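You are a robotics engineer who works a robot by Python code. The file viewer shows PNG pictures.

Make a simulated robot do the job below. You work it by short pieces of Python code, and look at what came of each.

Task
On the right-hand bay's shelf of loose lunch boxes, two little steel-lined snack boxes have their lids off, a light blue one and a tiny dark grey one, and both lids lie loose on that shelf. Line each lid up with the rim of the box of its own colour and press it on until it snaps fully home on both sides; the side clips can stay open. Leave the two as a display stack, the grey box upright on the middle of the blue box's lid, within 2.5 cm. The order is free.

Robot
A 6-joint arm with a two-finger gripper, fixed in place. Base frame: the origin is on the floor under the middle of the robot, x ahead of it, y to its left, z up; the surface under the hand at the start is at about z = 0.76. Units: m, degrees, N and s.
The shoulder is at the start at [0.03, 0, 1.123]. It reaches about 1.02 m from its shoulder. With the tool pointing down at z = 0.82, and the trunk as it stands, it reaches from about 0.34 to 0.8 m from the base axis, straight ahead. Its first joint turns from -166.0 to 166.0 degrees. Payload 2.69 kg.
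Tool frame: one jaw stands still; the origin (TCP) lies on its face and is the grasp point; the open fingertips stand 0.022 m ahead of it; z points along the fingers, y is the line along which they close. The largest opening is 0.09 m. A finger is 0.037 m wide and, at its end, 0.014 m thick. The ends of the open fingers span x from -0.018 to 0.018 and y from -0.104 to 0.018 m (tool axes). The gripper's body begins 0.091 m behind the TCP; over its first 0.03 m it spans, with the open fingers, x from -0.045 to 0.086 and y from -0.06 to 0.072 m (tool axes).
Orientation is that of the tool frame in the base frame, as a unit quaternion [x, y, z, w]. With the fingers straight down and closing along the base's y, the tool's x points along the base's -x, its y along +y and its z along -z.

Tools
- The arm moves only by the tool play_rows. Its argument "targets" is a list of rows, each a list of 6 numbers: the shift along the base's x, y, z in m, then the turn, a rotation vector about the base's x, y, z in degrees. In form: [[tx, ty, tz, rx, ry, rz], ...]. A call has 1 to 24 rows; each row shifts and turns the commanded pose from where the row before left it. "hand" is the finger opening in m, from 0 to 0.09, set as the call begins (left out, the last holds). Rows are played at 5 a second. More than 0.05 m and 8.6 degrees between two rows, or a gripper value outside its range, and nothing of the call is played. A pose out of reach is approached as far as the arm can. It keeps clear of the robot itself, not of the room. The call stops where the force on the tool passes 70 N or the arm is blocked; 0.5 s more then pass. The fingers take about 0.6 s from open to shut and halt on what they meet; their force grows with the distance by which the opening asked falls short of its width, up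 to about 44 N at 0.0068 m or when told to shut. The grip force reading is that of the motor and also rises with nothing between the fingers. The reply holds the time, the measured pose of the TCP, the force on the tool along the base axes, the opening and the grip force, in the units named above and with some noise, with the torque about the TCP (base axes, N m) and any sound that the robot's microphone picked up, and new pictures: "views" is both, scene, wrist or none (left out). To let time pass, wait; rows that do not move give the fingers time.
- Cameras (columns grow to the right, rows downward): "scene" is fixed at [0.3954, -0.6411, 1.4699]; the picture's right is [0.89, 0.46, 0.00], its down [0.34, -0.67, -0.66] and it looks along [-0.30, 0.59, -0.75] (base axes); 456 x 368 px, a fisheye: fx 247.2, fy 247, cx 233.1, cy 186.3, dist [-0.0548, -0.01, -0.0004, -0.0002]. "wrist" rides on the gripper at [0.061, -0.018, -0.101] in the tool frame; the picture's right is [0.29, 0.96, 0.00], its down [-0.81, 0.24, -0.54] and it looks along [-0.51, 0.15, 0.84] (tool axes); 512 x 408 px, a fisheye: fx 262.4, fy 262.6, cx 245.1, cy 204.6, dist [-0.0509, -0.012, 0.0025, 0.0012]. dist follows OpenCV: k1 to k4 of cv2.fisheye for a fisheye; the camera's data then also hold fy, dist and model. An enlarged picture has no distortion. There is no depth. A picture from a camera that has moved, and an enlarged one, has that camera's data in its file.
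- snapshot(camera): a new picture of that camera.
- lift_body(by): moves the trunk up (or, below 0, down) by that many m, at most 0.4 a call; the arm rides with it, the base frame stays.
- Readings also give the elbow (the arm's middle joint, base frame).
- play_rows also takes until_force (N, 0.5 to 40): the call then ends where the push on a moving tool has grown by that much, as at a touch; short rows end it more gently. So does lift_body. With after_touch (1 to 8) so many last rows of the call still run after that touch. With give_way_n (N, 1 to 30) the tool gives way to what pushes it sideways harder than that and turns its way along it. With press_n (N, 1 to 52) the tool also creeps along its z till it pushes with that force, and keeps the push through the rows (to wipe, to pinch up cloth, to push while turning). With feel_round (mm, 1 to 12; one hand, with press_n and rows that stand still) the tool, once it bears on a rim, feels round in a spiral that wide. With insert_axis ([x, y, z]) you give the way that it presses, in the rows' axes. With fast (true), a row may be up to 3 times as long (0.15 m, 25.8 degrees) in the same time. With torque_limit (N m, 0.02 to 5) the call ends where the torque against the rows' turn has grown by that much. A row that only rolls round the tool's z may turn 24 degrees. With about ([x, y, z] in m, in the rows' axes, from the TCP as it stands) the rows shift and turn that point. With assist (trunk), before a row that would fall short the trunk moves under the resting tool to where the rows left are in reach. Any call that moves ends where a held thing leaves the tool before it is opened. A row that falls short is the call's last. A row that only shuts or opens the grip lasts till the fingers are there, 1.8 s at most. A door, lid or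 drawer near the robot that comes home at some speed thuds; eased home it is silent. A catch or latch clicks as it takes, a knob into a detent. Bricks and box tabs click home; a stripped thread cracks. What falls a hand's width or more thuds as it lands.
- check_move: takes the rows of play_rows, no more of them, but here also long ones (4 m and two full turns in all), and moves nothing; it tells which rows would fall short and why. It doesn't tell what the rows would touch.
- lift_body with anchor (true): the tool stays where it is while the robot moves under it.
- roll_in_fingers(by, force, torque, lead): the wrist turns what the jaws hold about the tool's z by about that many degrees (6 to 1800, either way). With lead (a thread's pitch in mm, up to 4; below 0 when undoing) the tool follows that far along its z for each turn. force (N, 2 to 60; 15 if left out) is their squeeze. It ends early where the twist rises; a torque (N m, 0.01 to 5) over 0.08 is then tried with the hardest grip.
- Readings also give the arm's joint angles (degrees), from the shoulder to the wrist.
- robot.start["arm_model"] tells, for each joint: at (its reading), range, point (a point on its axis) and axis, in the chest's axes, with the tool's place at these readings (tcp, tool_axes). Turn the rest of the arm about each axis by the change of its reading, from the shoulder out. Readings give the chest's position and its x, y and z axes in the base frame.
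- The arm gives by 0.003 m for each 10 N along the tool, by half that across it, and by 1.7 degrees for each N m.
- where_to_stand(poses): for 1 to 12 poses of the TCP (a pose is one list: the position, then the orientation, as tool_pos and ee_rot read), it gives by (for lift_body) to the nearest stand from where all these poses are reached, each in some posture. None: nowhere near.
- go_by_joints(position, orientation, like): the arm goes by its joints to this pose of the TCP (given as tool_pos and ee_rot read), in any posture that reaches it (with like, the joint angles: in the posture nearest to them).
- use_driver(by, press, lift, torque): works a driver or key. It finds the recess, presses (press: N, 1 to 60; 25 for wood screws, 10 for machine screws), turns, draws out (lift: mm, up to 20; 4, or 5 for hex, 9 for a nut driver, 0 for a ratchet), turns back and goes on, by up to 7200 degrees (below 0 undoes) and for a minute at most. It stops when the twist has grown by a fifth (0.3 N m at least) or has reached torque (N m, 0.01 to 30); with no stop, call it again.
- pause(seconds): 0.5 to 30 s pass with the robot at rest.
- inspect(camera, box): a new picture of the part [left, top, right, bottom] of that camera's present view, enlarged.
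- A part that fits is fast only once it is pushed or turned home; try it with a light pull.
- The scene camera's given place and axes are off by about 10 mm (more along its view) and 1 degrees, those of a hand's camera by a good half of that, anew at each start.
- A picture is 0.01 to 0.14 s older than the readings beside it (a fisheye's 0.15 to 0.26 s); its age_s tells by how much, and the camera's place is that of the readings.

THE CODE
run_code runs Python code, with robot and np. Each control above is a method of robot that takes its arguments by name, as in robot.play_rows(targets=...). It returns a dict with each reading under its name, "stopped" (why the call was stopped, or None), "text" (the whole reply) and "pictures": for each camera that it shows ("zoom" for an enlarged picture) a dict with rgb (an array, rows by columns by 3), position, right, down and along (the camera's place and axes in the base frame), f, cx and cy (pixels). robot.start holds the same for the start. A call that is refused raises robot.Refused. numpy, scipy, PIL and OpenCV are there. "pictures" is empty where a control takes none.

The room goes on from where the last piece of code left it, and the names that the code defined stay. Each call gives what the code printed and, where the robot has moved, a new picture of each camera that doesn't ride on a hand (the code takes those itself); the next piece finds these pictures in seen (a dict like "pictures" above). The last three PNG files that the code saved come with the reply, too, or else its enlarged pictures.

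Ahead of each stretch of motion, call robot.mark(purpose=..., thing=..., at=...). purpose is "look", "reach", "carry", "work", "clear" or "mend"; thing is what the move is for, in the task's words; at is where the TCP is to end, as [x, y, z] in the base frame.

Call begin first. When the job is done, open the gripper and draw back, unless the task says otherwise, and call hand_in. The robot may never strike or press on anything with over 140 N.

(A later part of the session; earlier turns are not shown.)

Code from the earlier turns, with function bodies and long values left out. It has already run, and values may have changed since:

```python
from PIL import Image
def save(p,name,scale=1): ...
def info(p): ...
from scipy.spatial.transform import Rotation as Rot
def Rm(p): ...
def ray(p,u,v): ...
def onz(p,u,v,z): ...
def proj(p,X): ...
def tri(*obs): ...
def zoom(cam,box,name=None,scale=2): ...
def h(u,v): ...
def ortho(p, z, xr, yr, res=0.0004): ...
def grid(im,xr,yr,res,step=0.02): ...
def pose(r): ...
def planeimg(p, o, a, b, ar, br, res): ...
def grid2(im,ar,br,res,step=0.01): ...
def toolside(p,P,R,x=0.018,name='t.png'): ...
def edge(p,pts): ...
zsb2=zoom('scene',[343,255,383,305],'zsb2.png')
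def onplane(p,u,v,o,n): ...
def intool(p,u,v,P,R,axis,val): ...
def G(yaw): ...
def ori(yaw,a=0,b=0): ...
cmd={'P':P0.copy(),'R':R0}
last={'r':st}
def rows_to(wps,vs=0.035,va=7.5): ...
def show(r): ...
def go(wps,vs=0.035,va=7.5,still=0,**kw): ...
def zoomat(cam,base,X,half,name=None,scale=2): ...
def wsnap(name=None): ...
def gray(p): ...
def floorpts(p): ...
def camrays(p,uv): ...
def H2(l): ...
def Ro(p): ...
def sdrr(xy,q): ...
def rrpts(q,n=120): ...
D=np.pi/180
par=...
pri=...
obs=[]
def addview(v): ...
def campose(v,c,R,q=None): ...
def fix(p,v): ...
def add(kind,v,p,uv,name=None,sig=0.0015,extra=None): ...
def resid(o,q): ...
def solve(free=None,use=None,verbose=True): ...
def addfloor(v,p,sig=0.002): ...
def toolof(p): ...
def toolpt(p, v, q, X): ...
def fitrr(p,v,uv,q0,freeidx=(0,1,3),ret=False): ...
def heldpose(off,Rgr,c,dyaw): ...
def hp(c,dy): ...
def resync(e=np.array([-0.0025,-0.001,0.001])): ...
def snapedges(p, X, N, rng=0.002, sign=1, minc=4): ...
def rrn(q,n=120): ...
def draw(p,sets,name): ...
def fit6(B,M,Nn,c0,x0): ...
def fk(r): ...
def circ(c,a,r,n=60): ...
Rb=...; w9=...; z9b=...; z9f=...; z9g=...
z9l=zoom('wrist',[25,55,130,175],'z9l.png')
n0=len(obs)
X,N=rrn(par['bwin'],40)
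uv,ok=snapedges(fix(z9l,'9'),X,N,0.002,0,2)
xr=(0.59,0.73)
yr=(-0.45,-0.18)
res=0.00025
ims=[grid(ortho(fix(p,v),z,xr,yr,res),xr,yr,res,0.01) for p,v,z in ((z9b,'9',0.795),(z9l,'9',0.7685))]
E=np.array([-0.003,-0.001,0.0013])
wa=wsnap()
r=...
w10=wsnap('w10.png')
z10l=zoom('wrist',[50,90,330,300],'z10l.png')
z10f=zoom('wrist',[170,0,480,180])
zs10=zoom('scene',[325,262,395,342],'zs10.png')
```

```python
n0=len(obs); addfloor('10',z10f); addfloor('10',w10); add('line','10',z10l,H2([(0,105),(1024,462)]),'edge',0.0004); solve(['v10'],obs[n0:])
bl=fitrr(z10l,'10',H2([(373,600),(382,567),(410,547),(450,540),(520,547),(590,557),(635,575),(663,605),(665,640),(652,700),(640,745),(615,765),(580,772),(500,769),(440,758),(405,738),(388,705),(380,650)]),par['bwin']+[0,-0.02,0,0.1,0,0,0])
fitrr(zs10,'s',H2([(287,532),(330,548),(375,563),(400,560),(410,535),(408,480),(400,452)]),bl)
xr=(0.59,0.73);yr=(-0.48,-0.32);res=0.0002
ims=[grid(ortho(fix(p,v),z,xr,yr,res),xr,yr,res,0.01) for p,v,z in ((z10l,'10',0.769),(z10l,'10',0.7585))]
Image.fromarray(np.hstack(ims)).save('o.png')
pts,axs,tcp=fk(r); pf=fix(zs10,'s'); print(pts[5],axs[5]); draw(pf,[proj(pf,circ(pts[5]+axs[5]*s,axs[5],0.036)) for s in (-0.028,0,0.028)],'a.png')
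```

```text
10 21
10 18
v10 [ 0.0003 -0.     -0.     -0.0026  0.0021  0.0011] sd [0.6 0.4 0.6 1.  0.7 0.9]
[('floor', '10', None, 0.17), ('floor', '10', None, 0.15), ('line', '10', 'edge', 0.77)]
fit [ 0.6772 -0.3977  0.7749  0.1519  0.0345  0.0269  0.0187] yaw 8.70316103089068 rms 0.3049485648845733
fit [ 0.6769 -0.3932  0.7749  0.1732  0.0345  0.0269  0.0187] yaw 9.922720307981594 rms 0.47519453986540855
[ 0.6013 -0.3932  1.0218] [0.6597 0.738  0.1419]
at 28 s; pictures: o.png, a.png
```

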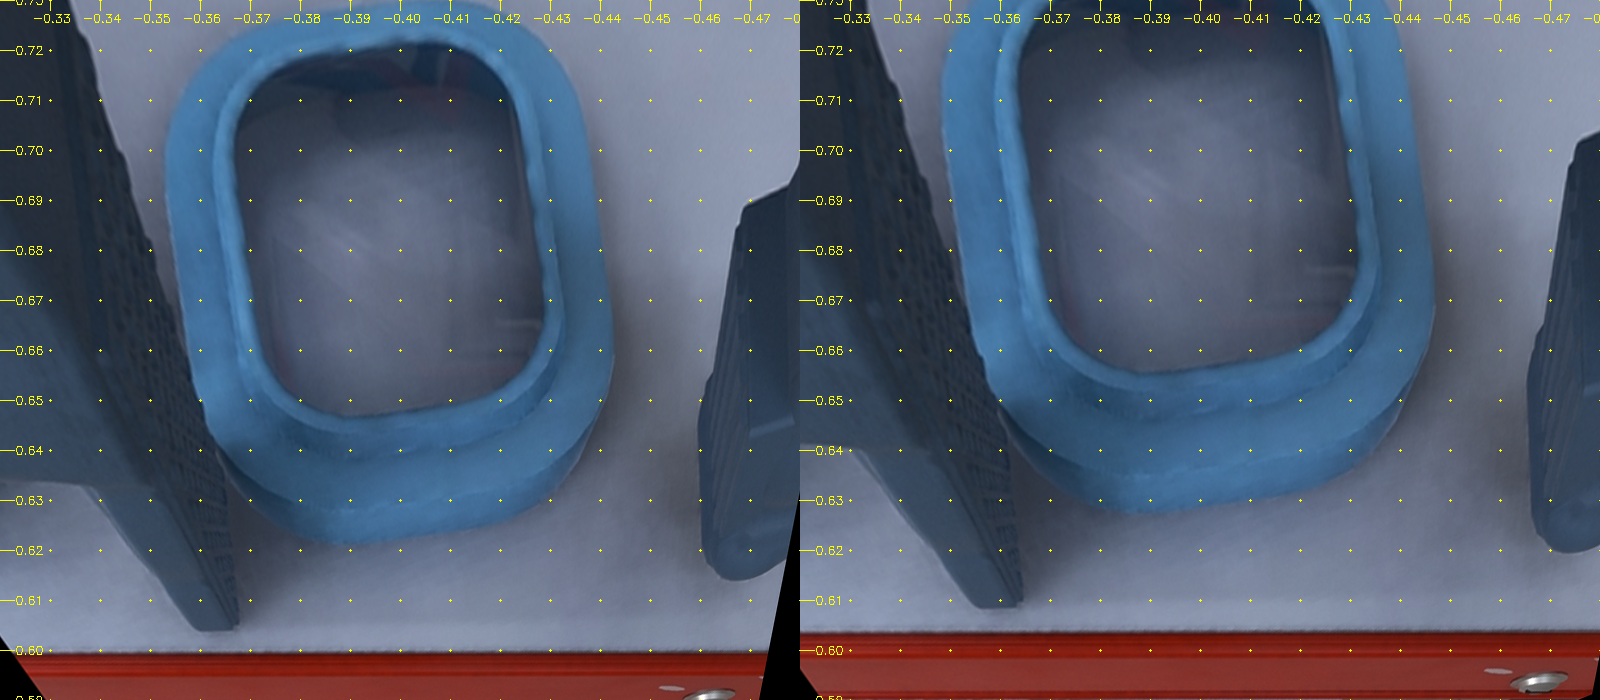

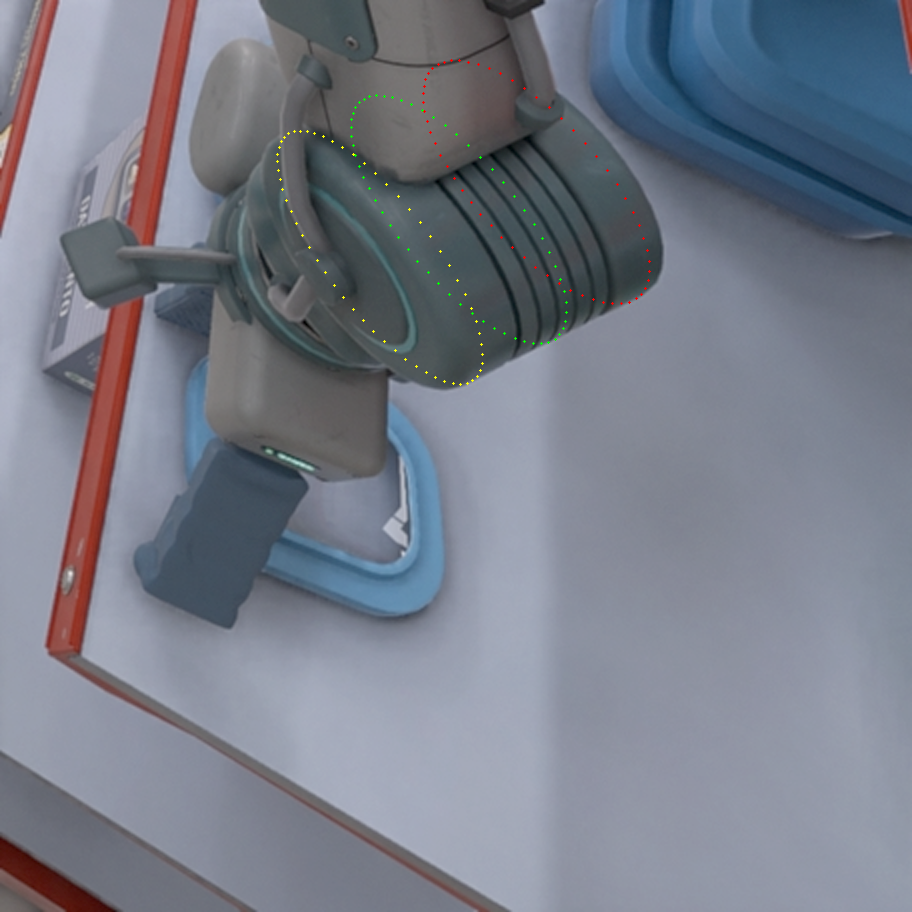

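```python
zs10b=zoom('scene',[334,298,372,338]); pf=fix(zs10b,'s')
X,N=rrn(bl,60); o1=[bl[0],bl[1],0.7584,bl[3],0.049,0.0415,0.031]; o2=list(o1); o2[2]=0.770
draw(pf,[proj(pf,X),proj(pf,rrpts(o1,60)),proj(pf,rrpts(o2,60))],'a.png')
pf=fix(z10l,'10'); draw(pf,[proj(pf,X),proj(pf,rrpts(o1,60)),proj(pf,rrpts(o2,60))],'b.png')
info(zs10);info(zs10b)
```

```text
{'position': array([ 0.3954, -0.6411,  1.4699]), 'right': array([0.8881, 0.4596, 0.    ]), 'down': array([ 0.3444, -0.6655, -0.6622]), 'along': array([-0.3043,  0.5881, -0.7494]), 'f': 681.6, 'cx': -268.3, 'cy': -230.5, 'age_s': 0.244, 'rgb': (456, 456, 3)}
{'position': array([ 0.3954, -0.6411,  1.4699]), 'right': array([0.8881, 0.4596, 0.    ]), 'down': array([ 0.3444, -0.6655, -0.6622]), 'along': array([-0.3043,  0.5881, -0.7494]), 'f': 1308.5, 'cx': -615.9, 'cy': -698.8, 'age_s': 0.244, 'rgb': (456, 456, 3)}
at 28 s; pictures: a.png, b.png
```

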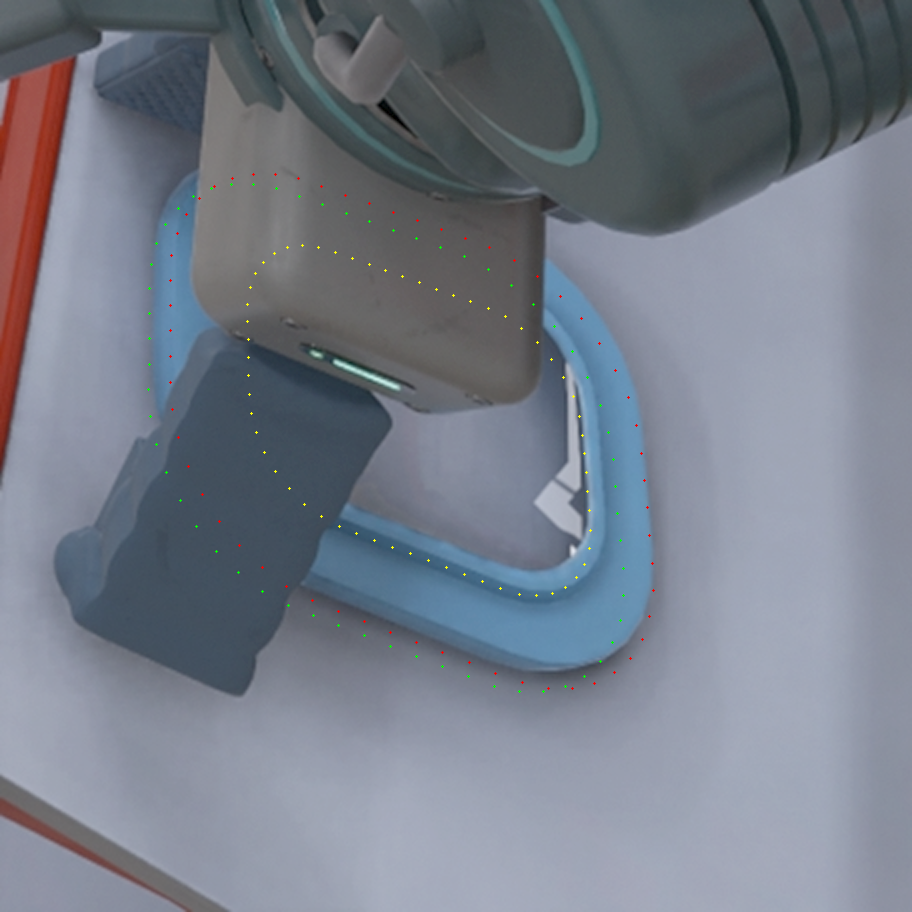

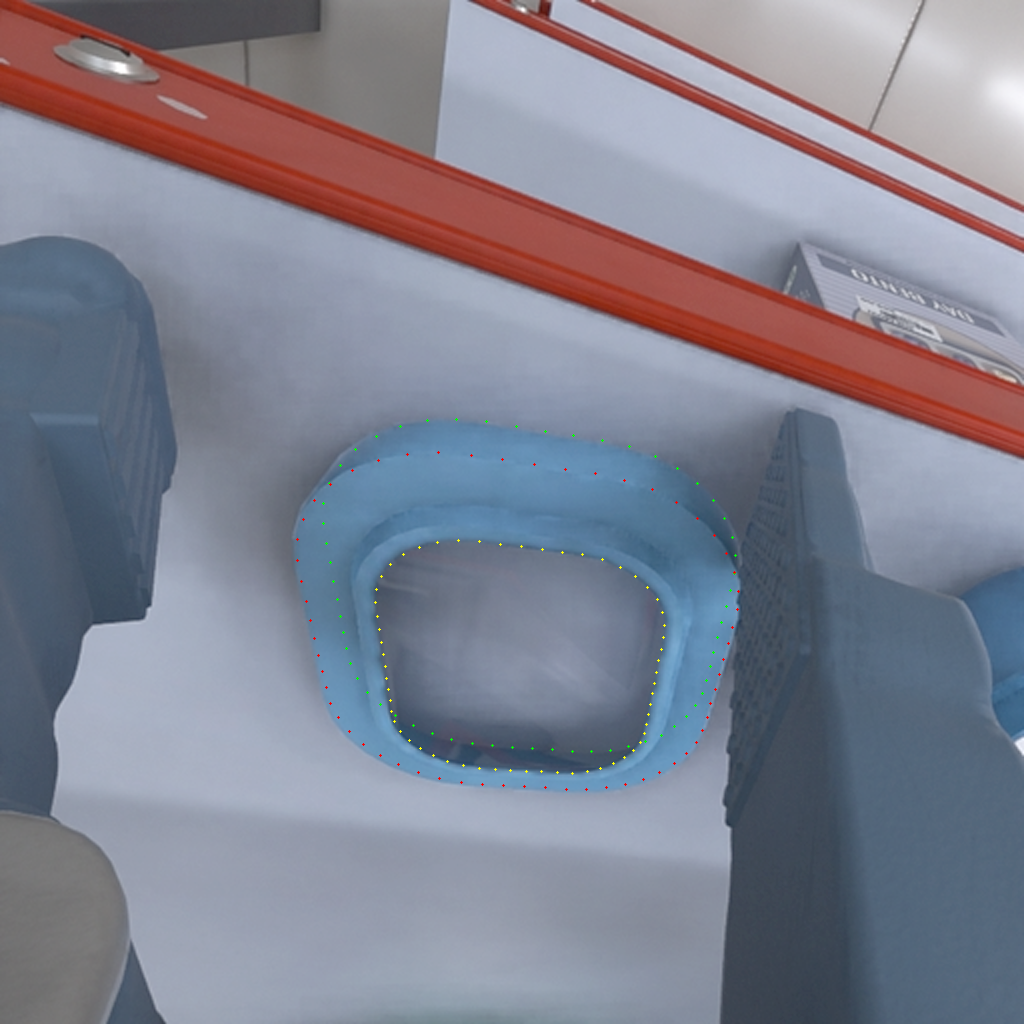

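```python
Rb2=ori(8,6.5,5); Pq=cmd['P'].copy()
robot.mark(purpose='reach',thing='light blue lid',at=[0.670,-0.355,0.783])
r=go([(Pq+[0.001,0.0045,0],ori(7,6.5,5)),(Pq+[0.008,0.006,0],Rb2),(Pq+[0.042,0.0105,0],Rb2),(Pq+[0.0475,0.0098,-0.0005],Rb2)],vs=0.006,until_force=4)
w11=wsnap('w11.png'); print(toolof(w11)[0])
z11l=zoom('wrist',[45,60,295,280],'z11l.png'); z11f=zoom('wrist',[170,0,480,180]); z11b=zoom('wrist',[260,130,440,290],'z11b.png')
```

```text
{'stopped': None, 'clock': 31.2, 'tool_pos': [0.6701, -0.3544, 0.7828], 'contact_force': [0.8, 0.5, 0.8], 'wrist_torque': [-0.03, 0.03, 0.01], 'width': 0.0901, 'gripper_force': 0.0, 'joint angles': [31.7, 72.7, 0.0, 52.5, 10.1, 55.2, -45.9]}
  | joints allow a turn about the tool's z of: [210.0, -120.0]
  err mm [-3.9  0.3  0.8] deg [-0.0589 -0.1889  0.2088] wrist [ 0.6528 -0.3838  1.0183]
cam in tool [ 0.0616 -0.0199 -0.1014] [-0.514   0.1534  0.844 ]
[ 0.6701 -0.3563  0.7826]
at 31 s; pictures: scene, w11.png, z11l.png, z11b.png
```

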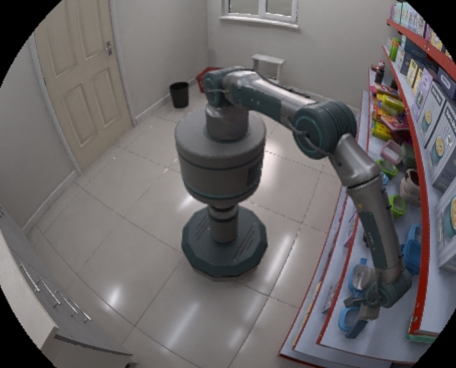

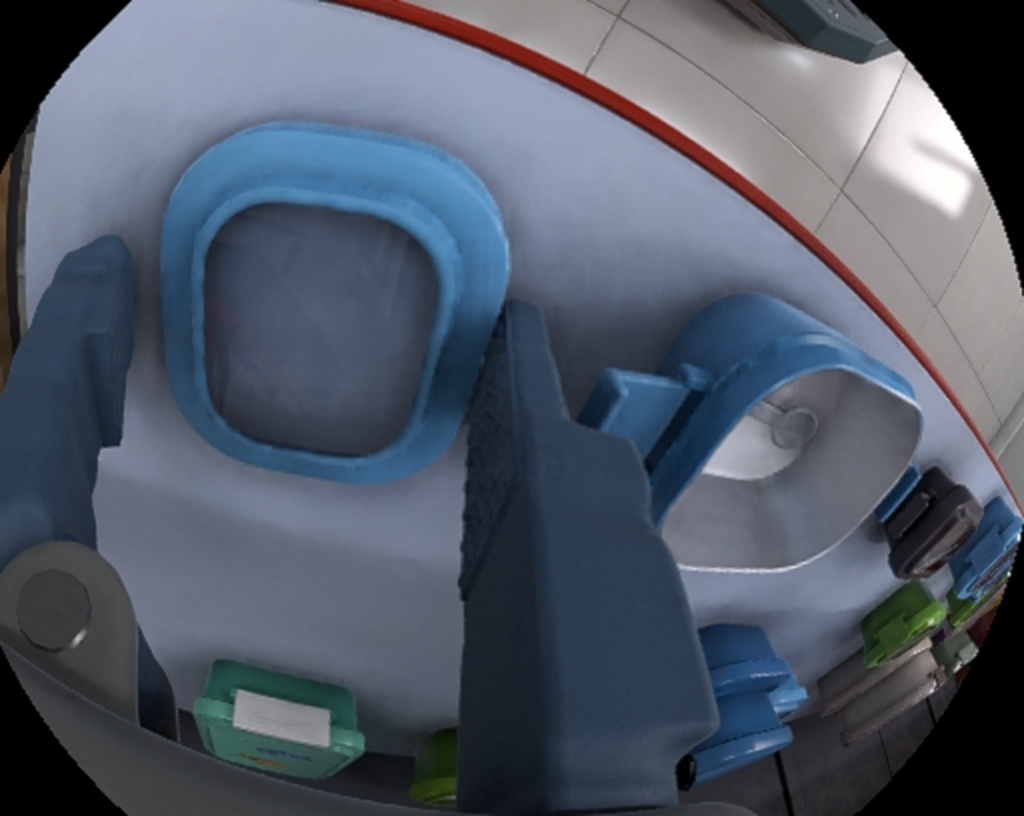

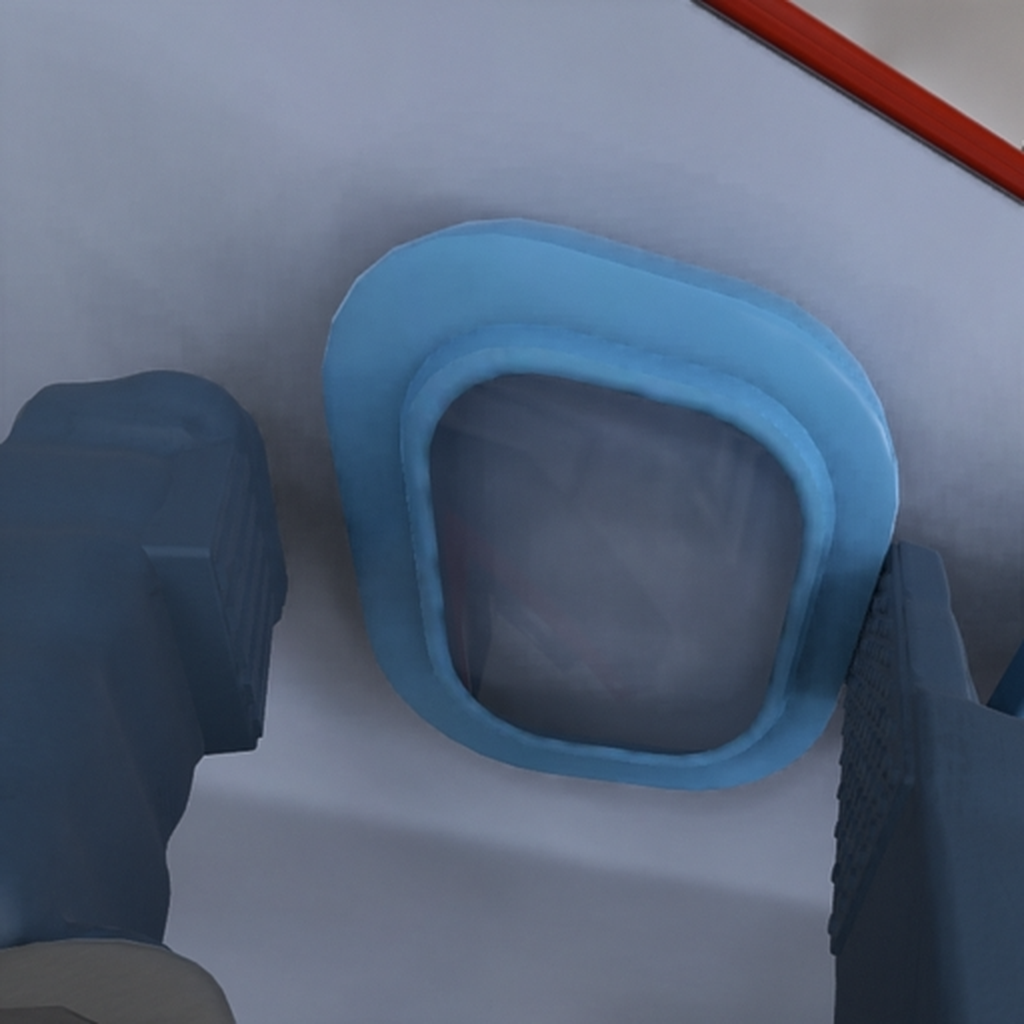

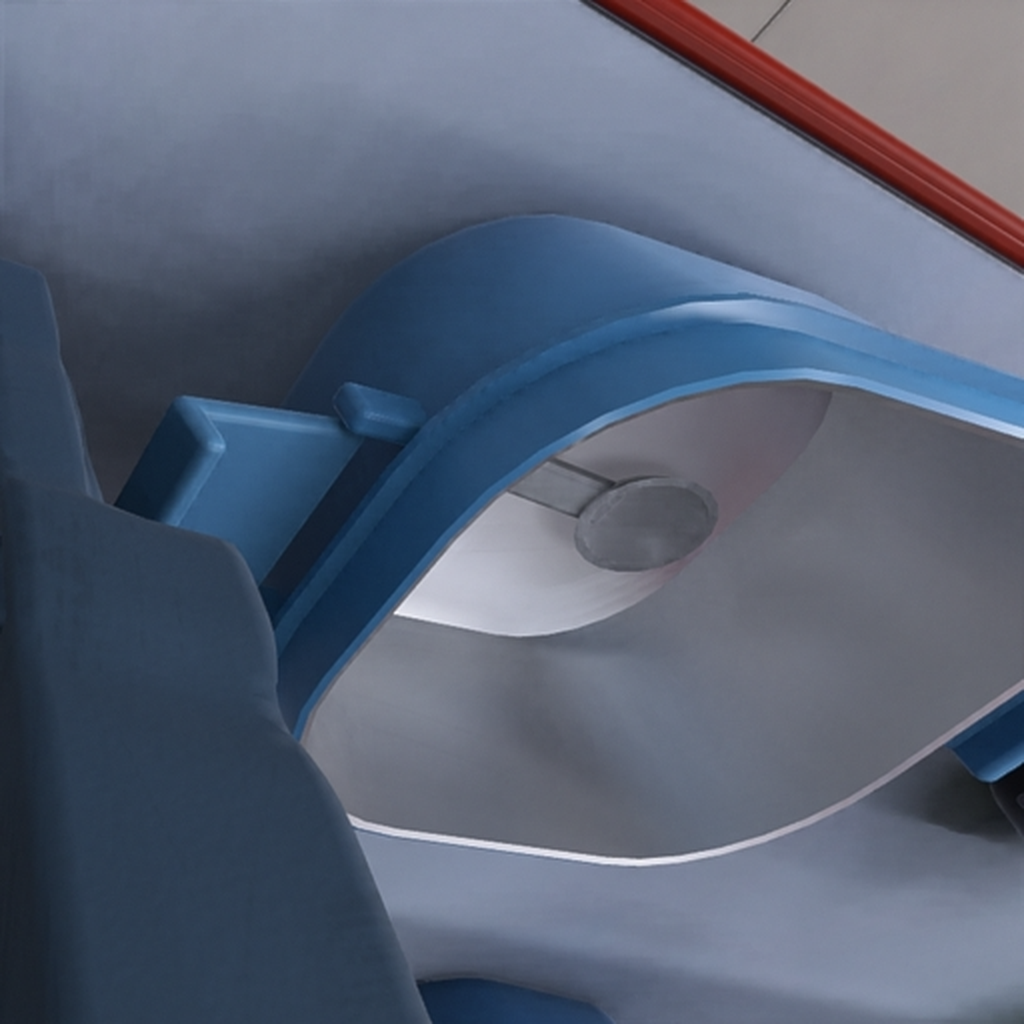

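```python
n0=len(obs); addfloor('11',z11f); addfloor('11',w11); add('line','11',z11l,H2([(692,0),(1024,207)]),'edge',0.0004); add('line','11',z11b,H2([(580,0),(1024,277)]),'edge',0.0004)
add('rr','11',z11b,H2([(303,730),(325,695),(395,608),(460,532),(505,488),(580,440),(660,405),(740,384),(800,379),(860,390),(940,414),(1020,440),(1020,692),(920,762),(830,815),(750,845),(650,866),(560,859),(450,842),(360,828)]),'bbox',0.0003)
pri['v11']=(np.zeros(6),np.array([.001]*3+[.15*D]*3))
solve(['v11'],obs[n0:])
r12=go([],still=3,hand=0.074)
w12=wsnap(); print(toolof(w12)[0])
z12l=zoom('wrist',[45,60,295,280],'z12l.png'); z12f=zoom('wrist',[170,0,480,180]); z12b=zoom('wrist',[260,130,440,290],'z12b.png')
```

```text
11 20
11 20
v11 [0.0003 0.0017 0.0009 0.0017 0.002  0.0009] sd [0.2 0.1 0.2 0.8 0.6 0.8]
[('floor', '11', None, 0.13), ('floor', '11', None, 0.08), ('line', '11', 'edge', 0.56), ('line', '11', 'edge', 0.3), ('rr', '11', 'bbox', 0.44)]
{'stopped': None, 'clock': 32.4, 'tool_pos': [0.6696, -0.3543, 0.7828], 'contact_force': [1.6, -0.7, 2.2], 'wrist_torque': [-0.07, 0.01, 0.0], 'width': 0.0819, 'gripper_force': 35.4, 'joint angles': [31.7, 72.6, 0.0, 52.7, 10.1, 55.1, -46.0]}
  | mean force: [1.08, -0.44, 2.25]
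  | joints allow a turn about the tool's z of: [210.0, -120.0]
  err mm [-4.4  0.4  0.8] deg [-0.0589 -0.1889  0.2088] wrist [ 0.6523 -0.3837  1.0183]
cam in tool [ 0.0615 -0.0198 -0.1014] [-0.514   0.1532  0.8441]
[ 0.6697 -0.3561  0.7826]
at 32 s; pictures: scene, z12l.png, z12b.png
```

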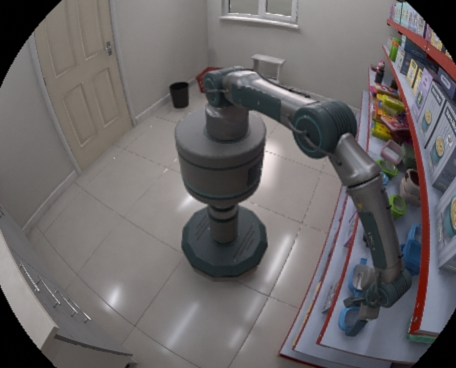

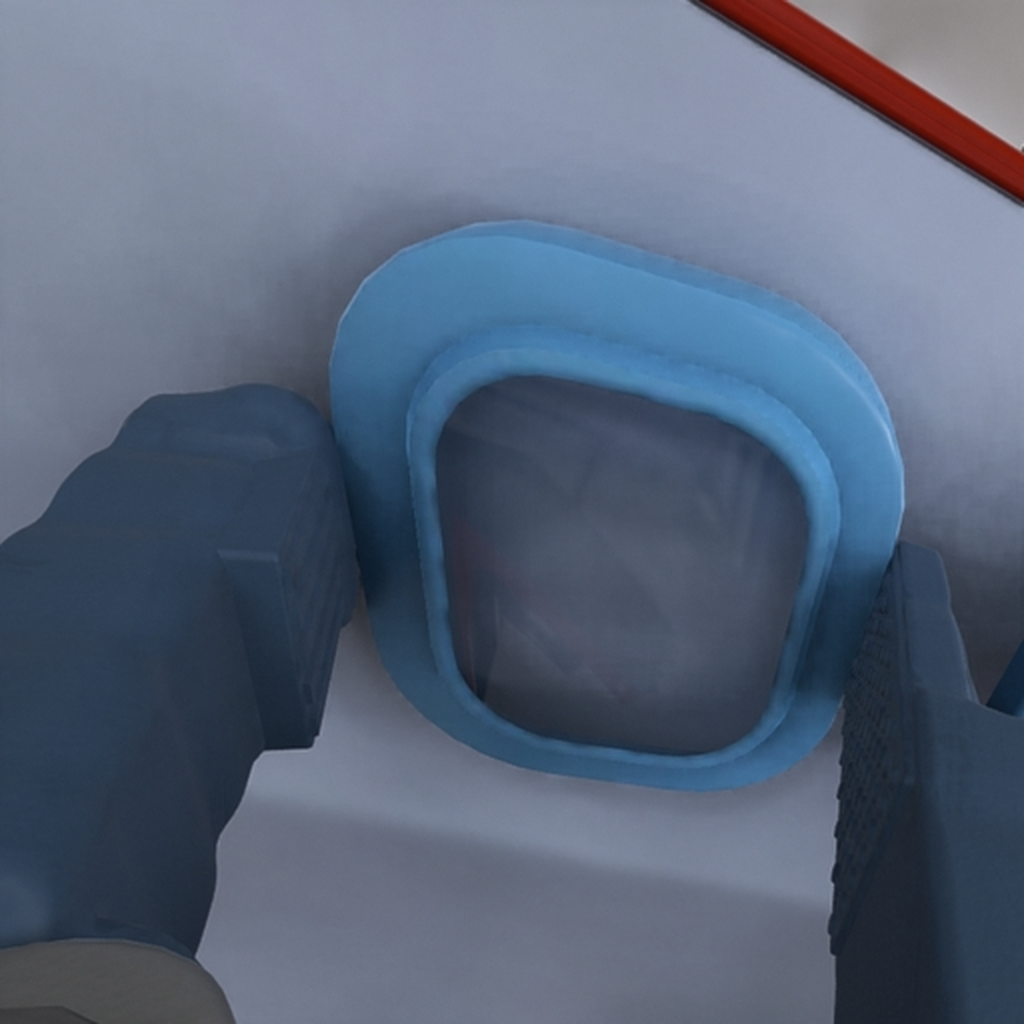

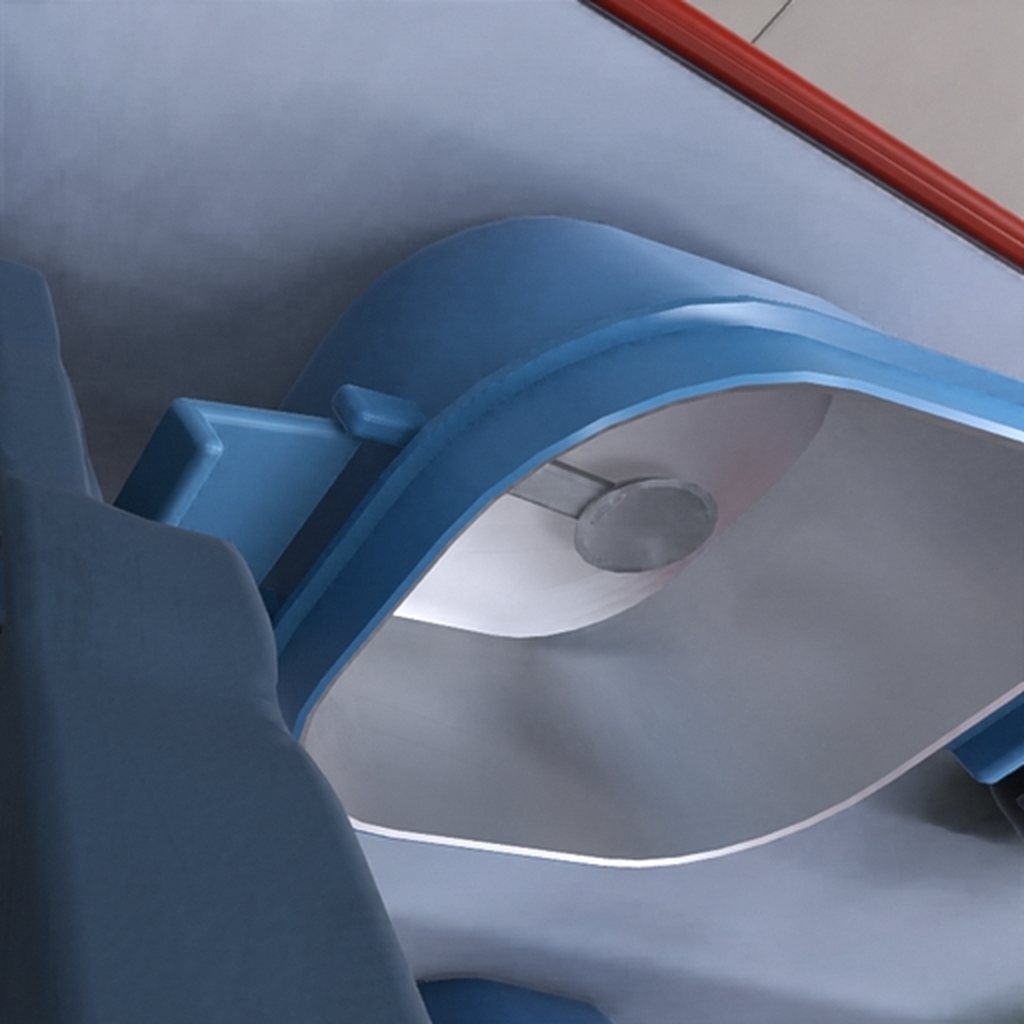

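```python
n0=len(obs); addfloor('12',z12f); addfloor('12',w12); add('line','12',z12l,H2([(689,0),(1024,209)]),'edge',0.0004); add('line','12',z12b,H2([(578,0),(1024,278)]),'edge',0.0004)
add('rr','12',z12b,H2(np.array([(303,730),(325,695),(395,608),(460,532),(505,488),(580,440),(660,405),(740,384),(800,379),(860,390),(940,414),(1020,440),(1020,692),(920,762),(830,815),(750,845),(650,866),(560,859),(450,842),(360,828)])+[0,2]),'bbox',0.0003)
pri['v12']=pri['v11']; solve(['v12'],obs[n0:])
winb=H2([(435,465),(442,425),(470,392),(510,376),(560,378),(640,394),(720,418),(770,450),(803,495),(809,545),(795,610),(778,680),(760,720),(730,745),(690,755),(620,748),(550,737),(500,718),(465,682),(450,620),(442,540)])
bl2=fitrr(z12l,'12',winb,bl); fitrr(z12l,'12',winb,bl,(0,1,2,3))
outb=H2([(331,380),(338,330),(362,282),(400,252),(335,430),(372,625),(390,675),(430,722),(490,755),(540,770),(620,783),(690,791),(750,783),(800,755),(830,720),(898,540),(904,480)])
blo=fitrr(z12l,'12',outb,[bl[0],bl[1],0.769,bl[3],0.049,0.0415,0.031],(0,1,3,4,5,6))
fitrr(z12l,'12',outb,[bl[0],bl[1],0.769,bl[3],0.049,0.0415,0.031],(0,1,2,3))
fitrr(z12l,'12',H2([(525,221),(570,228),(650,251),(740,279),(795,303),(835,335)]),[blo[0],blo[1],0.7584,bl[3],0.049,0.0415,0.031],(0,3))
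print(toolpt(w12,'12',par,[0,0,0]),cmd['P'])
```

```text
12 17
12 19
v12 [ 0.0002  0.0016  0.0011 -0.0001  0.0008  0.0005] sd [0.2 0.1 0.2 0.8 0.7 0.8]
[('floor', '12', None, 0.11), ('floor', '12', None, 0.06), ('line', '12', 'edge', 0.34), ('line', '12', 'edge', 0.36), ('rr', '12', 'bbox', 0.52)]
fit [ 0.6784 -0.3951  0.7749  0.1598  0.0345  0.0269  0.0187] yaw 9.156570814542677 rms 0.36068450700665655
fit [ 0.6784 -0.395   0.7751  0.1591  0.0345  0.0269  0.0187] yaw 9.116743525378363 rms 0.3635977627392932
fit [ 0.679  -0.3953  0.769   0.1394  0.05    0.042   0.031 ] yaw 7.987894901855391 rms 0.22837342031353072
fit [ 0.6778 -0.3952  0.771   0.1367  0.049   0.0415  0.031 ] yaw 7.832523423824073 rms 0.27520272111957944
fit [ 0.6787 -0.3953  0.7584  0.1593  0.049   0.0415  0.031 ] yaw 9.129711598707392 rms 0.09474296027469753
[[ 0.6713 -0.355   0.7828]] [ 0.674  -0.3547  0.782 ]
at 32 s; pictures: none, as the robot has not moved
```

```python
lidb=np.array([0.6785,-0.3952,0.7584]); Tb=toolpt(w12,'12',par,[0,0,0])[0]; offb=Tb-lidb; eb=Tb-cmd['P']; Rcb=cmd['R']
def hb(c,dy):
    P,R=heldpose(offb,Rcb,c,dy); return P-eb,R
bb=par['bbox']; tgt=np.array([bb[0],bb[1],0.8135]); c3=np.array([0.652,-0.396,0.812])
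wps=[hb([0.673,-0.3965,0.7625],0),hb([0.664,-0.398,0.771],0),hb([0.656,-0.399,0.790],0),hb(c3,0)]
for i in range(1,13):
    s=i/12; wps.append(hb(c3+(tgt-c3)*s+[0,0,0.010*np.sin(np.pi*s)**0.7 if i<12 else 0],88.2*s))
print(np.array([P+eb+R.apply([0,0,-0.238]) for P,R in wps]))
ck=robot.check_move(targets=rows_to(wps,va=8)[0])['text']; print(ck)
if 'every row' in ck:
    robot.mark(purpose='carry',thing='light blue lid',at=[float(x) for x in heldpose(offb,Rcb,[bb[0],bb[1],0.80],88.2)[0]])
    r13=go(wps,va=8)
    w13=wsnap('w13.png'); print(toolof(w13)[0],cmd['P'])
    z13l=zoom('wrist',[45,60,295,280],'z13l.png'); z13f=zoom('wrist',[270,0,460,290]); z13c=zoom('wrist',[90,10,330,170])
    zs13=zoom('scene',[335,235,430,315],'zs13.png')
```

```text
[[ 0.6492 -0.3858  1.0225]
 [ 0.6402 -0.3873  1.031 ]
 [ 0.6322 -0.3883  1.05  ]
 [ 0.6282 -0.3853  1.072 ]
 [ 0.6272 -0.3775  1.076 ]
 [ 0.6265 -0.3698  1.0784]
 [ 0.6264 -0.3622  1.0802]
 [ 0.6266 -0.3545  1.0815]
 [ 0.6273 -0.3469  1.0824]
 [ 0.6284 -0.3391  1.0827]
 [ 0.6299 -0.3312  1.0826]
 [ 0.6317 -0.3231  1.082 ]
 [ 0.634  -0.3148  1.0809]
 [ 0.6365 -0.3061  1.0794]
 [ 0.6393 -0.2972  1.0772]
 [ 0.6424 -0.2879  1.0735]]
every row is in reach
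{'stopped': None, 'clock': 36.0, 'tool_pos': [0.6127, -0.2694, 0.8368], 'contact_force': [0.5, 0.0, -0.3], 'wrist_torque': [0.01, -0.03, -0.01], 'width': 0.0819, 'gripper_force': 35.3, 'joint angles': [25.2, 59.1, 0.0, 72.9, 1.3, 56.3, -122.4]}
  | joints allow a turn about the tool's z of: [290.0, -50.0]
  err mm [-3.3655  0.5827 -0.3   ] deg [ 0.3704  0.2464 -0.156 ] wrist [ 0.6427 -0.2886  1.0721]
cam in tool [ 0.0611 -0.0169 -0.1021] [-0.5122  0.1548  0.8448]
[ 0.6115 -0.2696  0.8376] [ 0.6161 -0.27    0.8371]
at 36 s; pictures: scene, w13.png, z13l.png, zs13.png
```

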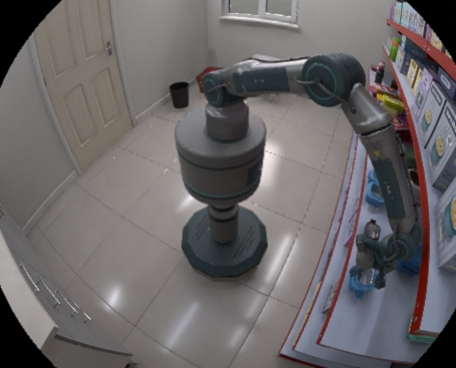

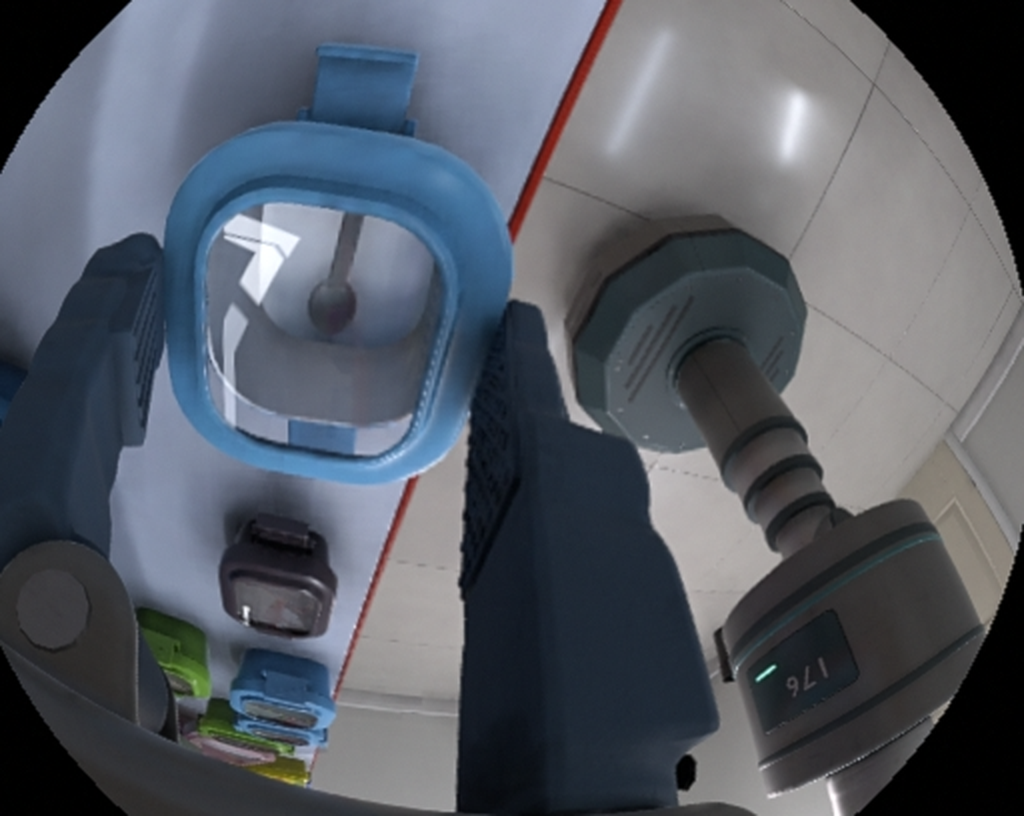

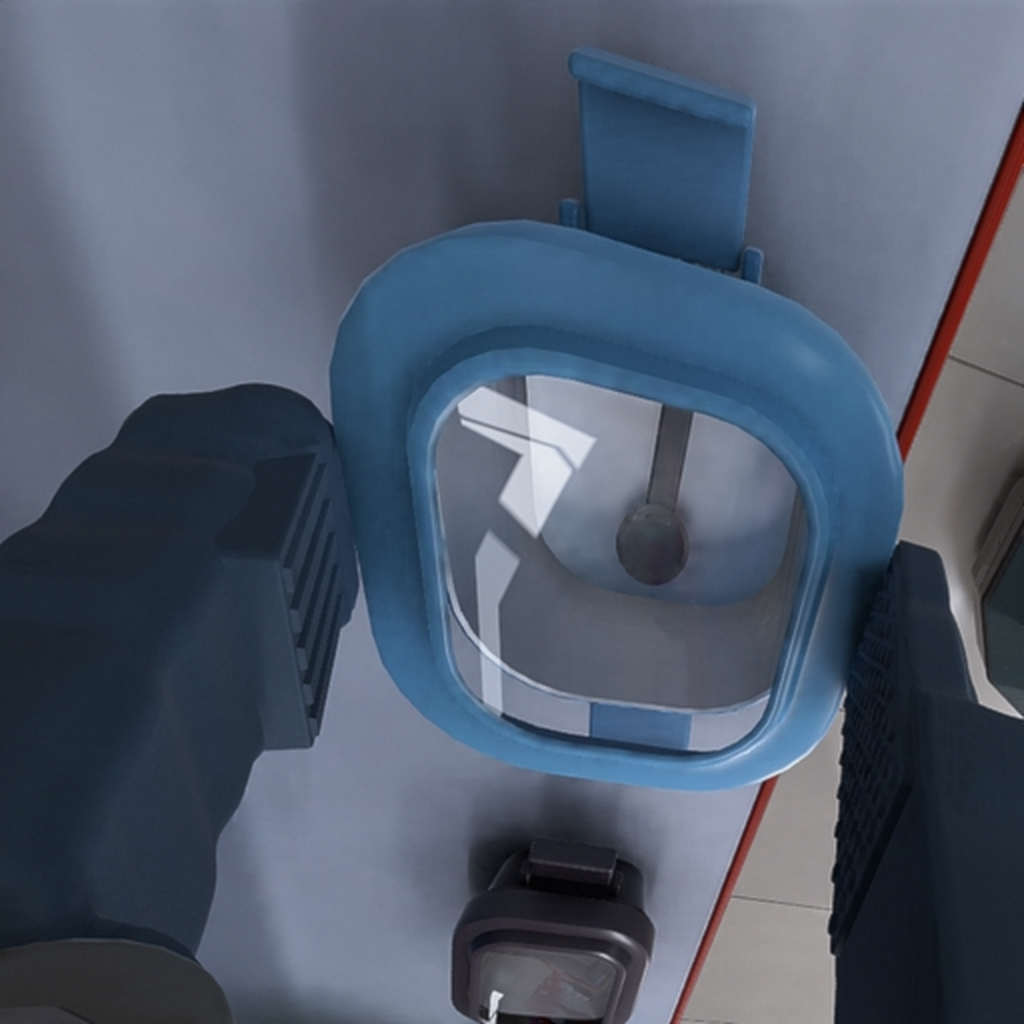

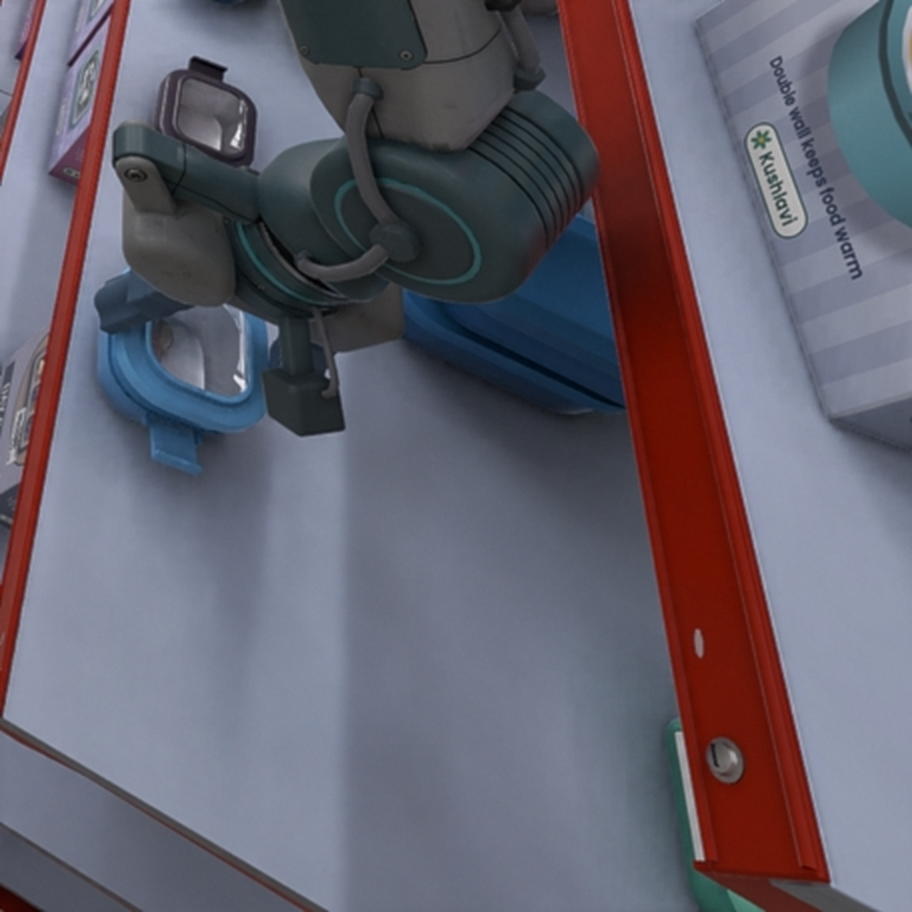

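```python
n0=len(obs); addfloor('13',z13f); addfloor('13',w13); add('line','13',z13l,H2([(1024,100),(897,445),(760,785),(670,1024)]),'edge',0.0005)
add('rr','13',z13l,H2([(445,572),(455,612),(478,648),(510,673),(550,693),(600,704),(680,713),(730,712),(765,698)]),'bbox',0.0003)
pri['v13']=pri['v11']; solve(['v13'],obs[n0:])
def carried(pa,va,pb,vb,X):
    A=fix(pa,va);B=fix(pb,vb); R=Rm(B)@Rm(A).T; return (np.array(X)-A['position'])@R.T+B['position'],Rot.from_matrix(R)
c,R=carried(w12,'12',w13,'13',lidb); print('lid now',c,'rot',R.as_euler('zyx',degrees=True),'box',bb)
xr=(0.59,0.72);yr=(-0.35,-0.19);res=0.0002
ims=[grid(ortho(fix(p,v),z,xr,yr,res),xr,yr,res,0.01) for p,v,z in ((z13l,'13',0.795),(z9b,'9',0.795),(z13l,'13',c[2]+0.0125),(z9b,'9',0.803))]
Image.fromarray(np.vstack([np.hstack(ims[:2]),np.hstack(ims[2:])])).save('o.png')
```

```text
13 16
13 6
v13 [-0.0004 -0.0026 -0.0007 -0.0034 -0.0044  0.0115] sd [0.4 0.2 0.7 1.1 1.8 1.7]
[('floor', '13', None, 1.89), ('floor', '13', None, 1.56), ('line', '13', 'edge', 7.57), ('rr', '13', 'bbox', 1.28)]
lid now [ 0.6534 -0.2659  0.8119] rot [87.3061  0.5169  0.166 ] box [ 0.6538 -0.2644  0.8029  0.1137  0.0373  0.0446  0.0265]
at 36 s; pictures: o.png
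```

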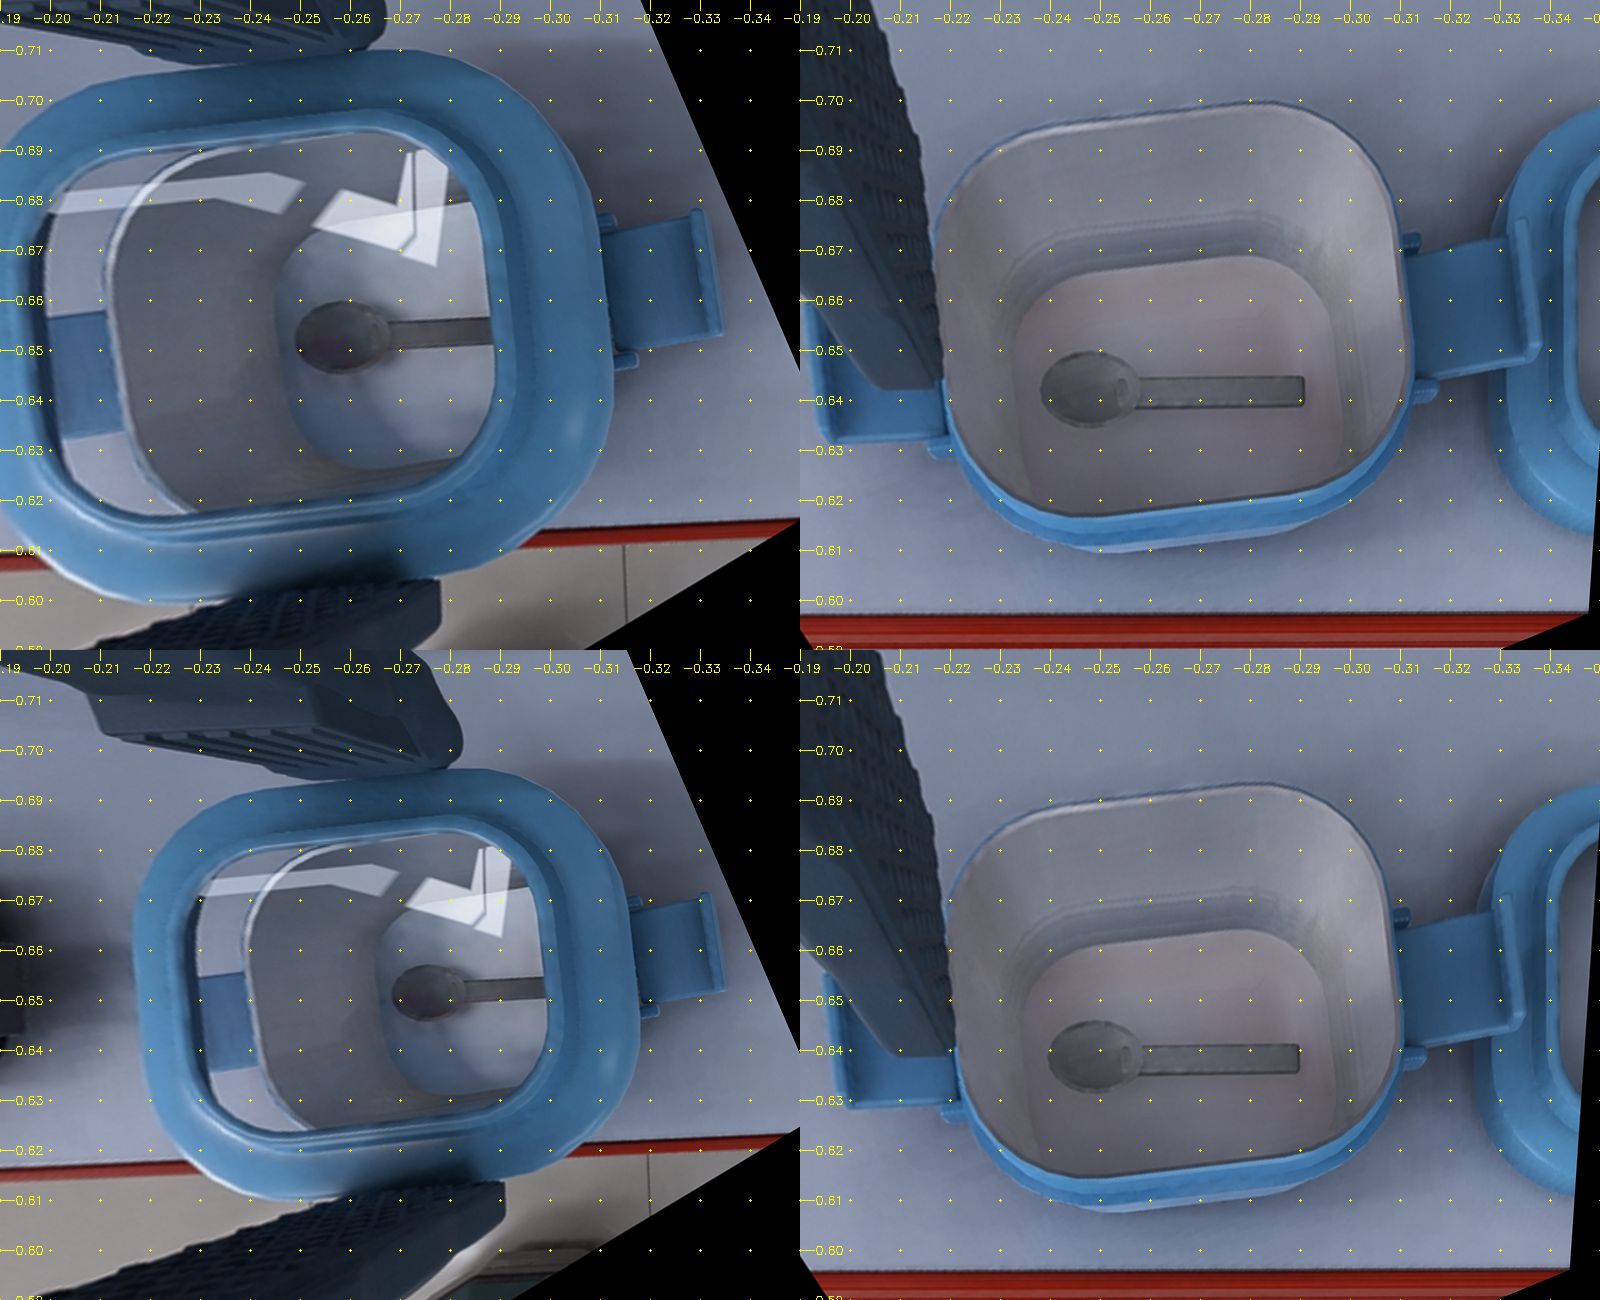

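```python
par['v13']=np.zeros(6); print([np.round(resid(o,par),1) for o in obs[n0:]])
solve(['v13'],obs[n0:-1]); print([np.round(resid(o,par),1) for o in obs[n0:]])
c,R=carried(w12,'12',w13,'13',lidb); print('lid now',c,'rot',R.as_euler('zyx',degrees=True),'box',bb)
zsb3=zoom('scene',[343,255,383,305],'zsb3.png')
ims=[grid(ortho(fix(p,v),z,xr,yr,res),xr,yr,res,0.01) for p,v,z in ((z13l,'13',0.79),(z9b,'9',0.79),(zsb3,'s',0.79),(zsb2,'s',0.79))]
Image.fromarray(np.vstack([np.hstack(ims[:2]),np.hstack(ims[2:])])).save('o.png')
```

```text
[array([ 5.6,  4.2,  2.5,  0.5,  6. ,  5.1,  4. ,  2.8,  1.8,  0.7, -0.6,
       -4.1, -7.8, -6.3, -4.6, -1.8]), array([ 7.4,  6. ,  4.8,  3. ,  1. , -2. ]), array([-7.2,  2.5, 12.5, 32.3]), array([-4.5, -0.1,  5.7,  8.3, 12. , 13.5,  9.8, 11.1,  9.1])]
v13 [-0.0012  0.0002  0.0005 -0.003  -0.0037  0.0099] sd [0.6 0.9 1.  1.1 1.8 1.8]
[('floor', '13', None, 1.93), ('floor', '13', None, 1.61), ('line', '13', 'edge', 7.92)]
[array([ 2.6,  1.5,  0.1, -1.6,  2.6,  1.8,  0.8, -0.2, -1.1, -2. , -3.1,
       -6. , -5.4, -4.1, -2.6,  0.2]), array([ 4.2,  3.1,  2.1,  0.6, -1.2, -0. ]), array([-7.3,  1. ,  8.5, 25. ]), array([-0.6,  3.8,  9.2, 11.2, 13.9, 15. , 11.7, 11.3,  7.7])]
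lid now [ 0.653  -0.2628  0.8126] rot [87.4048  0.4858  0.1606] box [ 0.6538 -0.2644  0.8029  0.1137  0.0373  0.0446  0.0265]
at 36 s; pictures: zsb3.png, o.png
```

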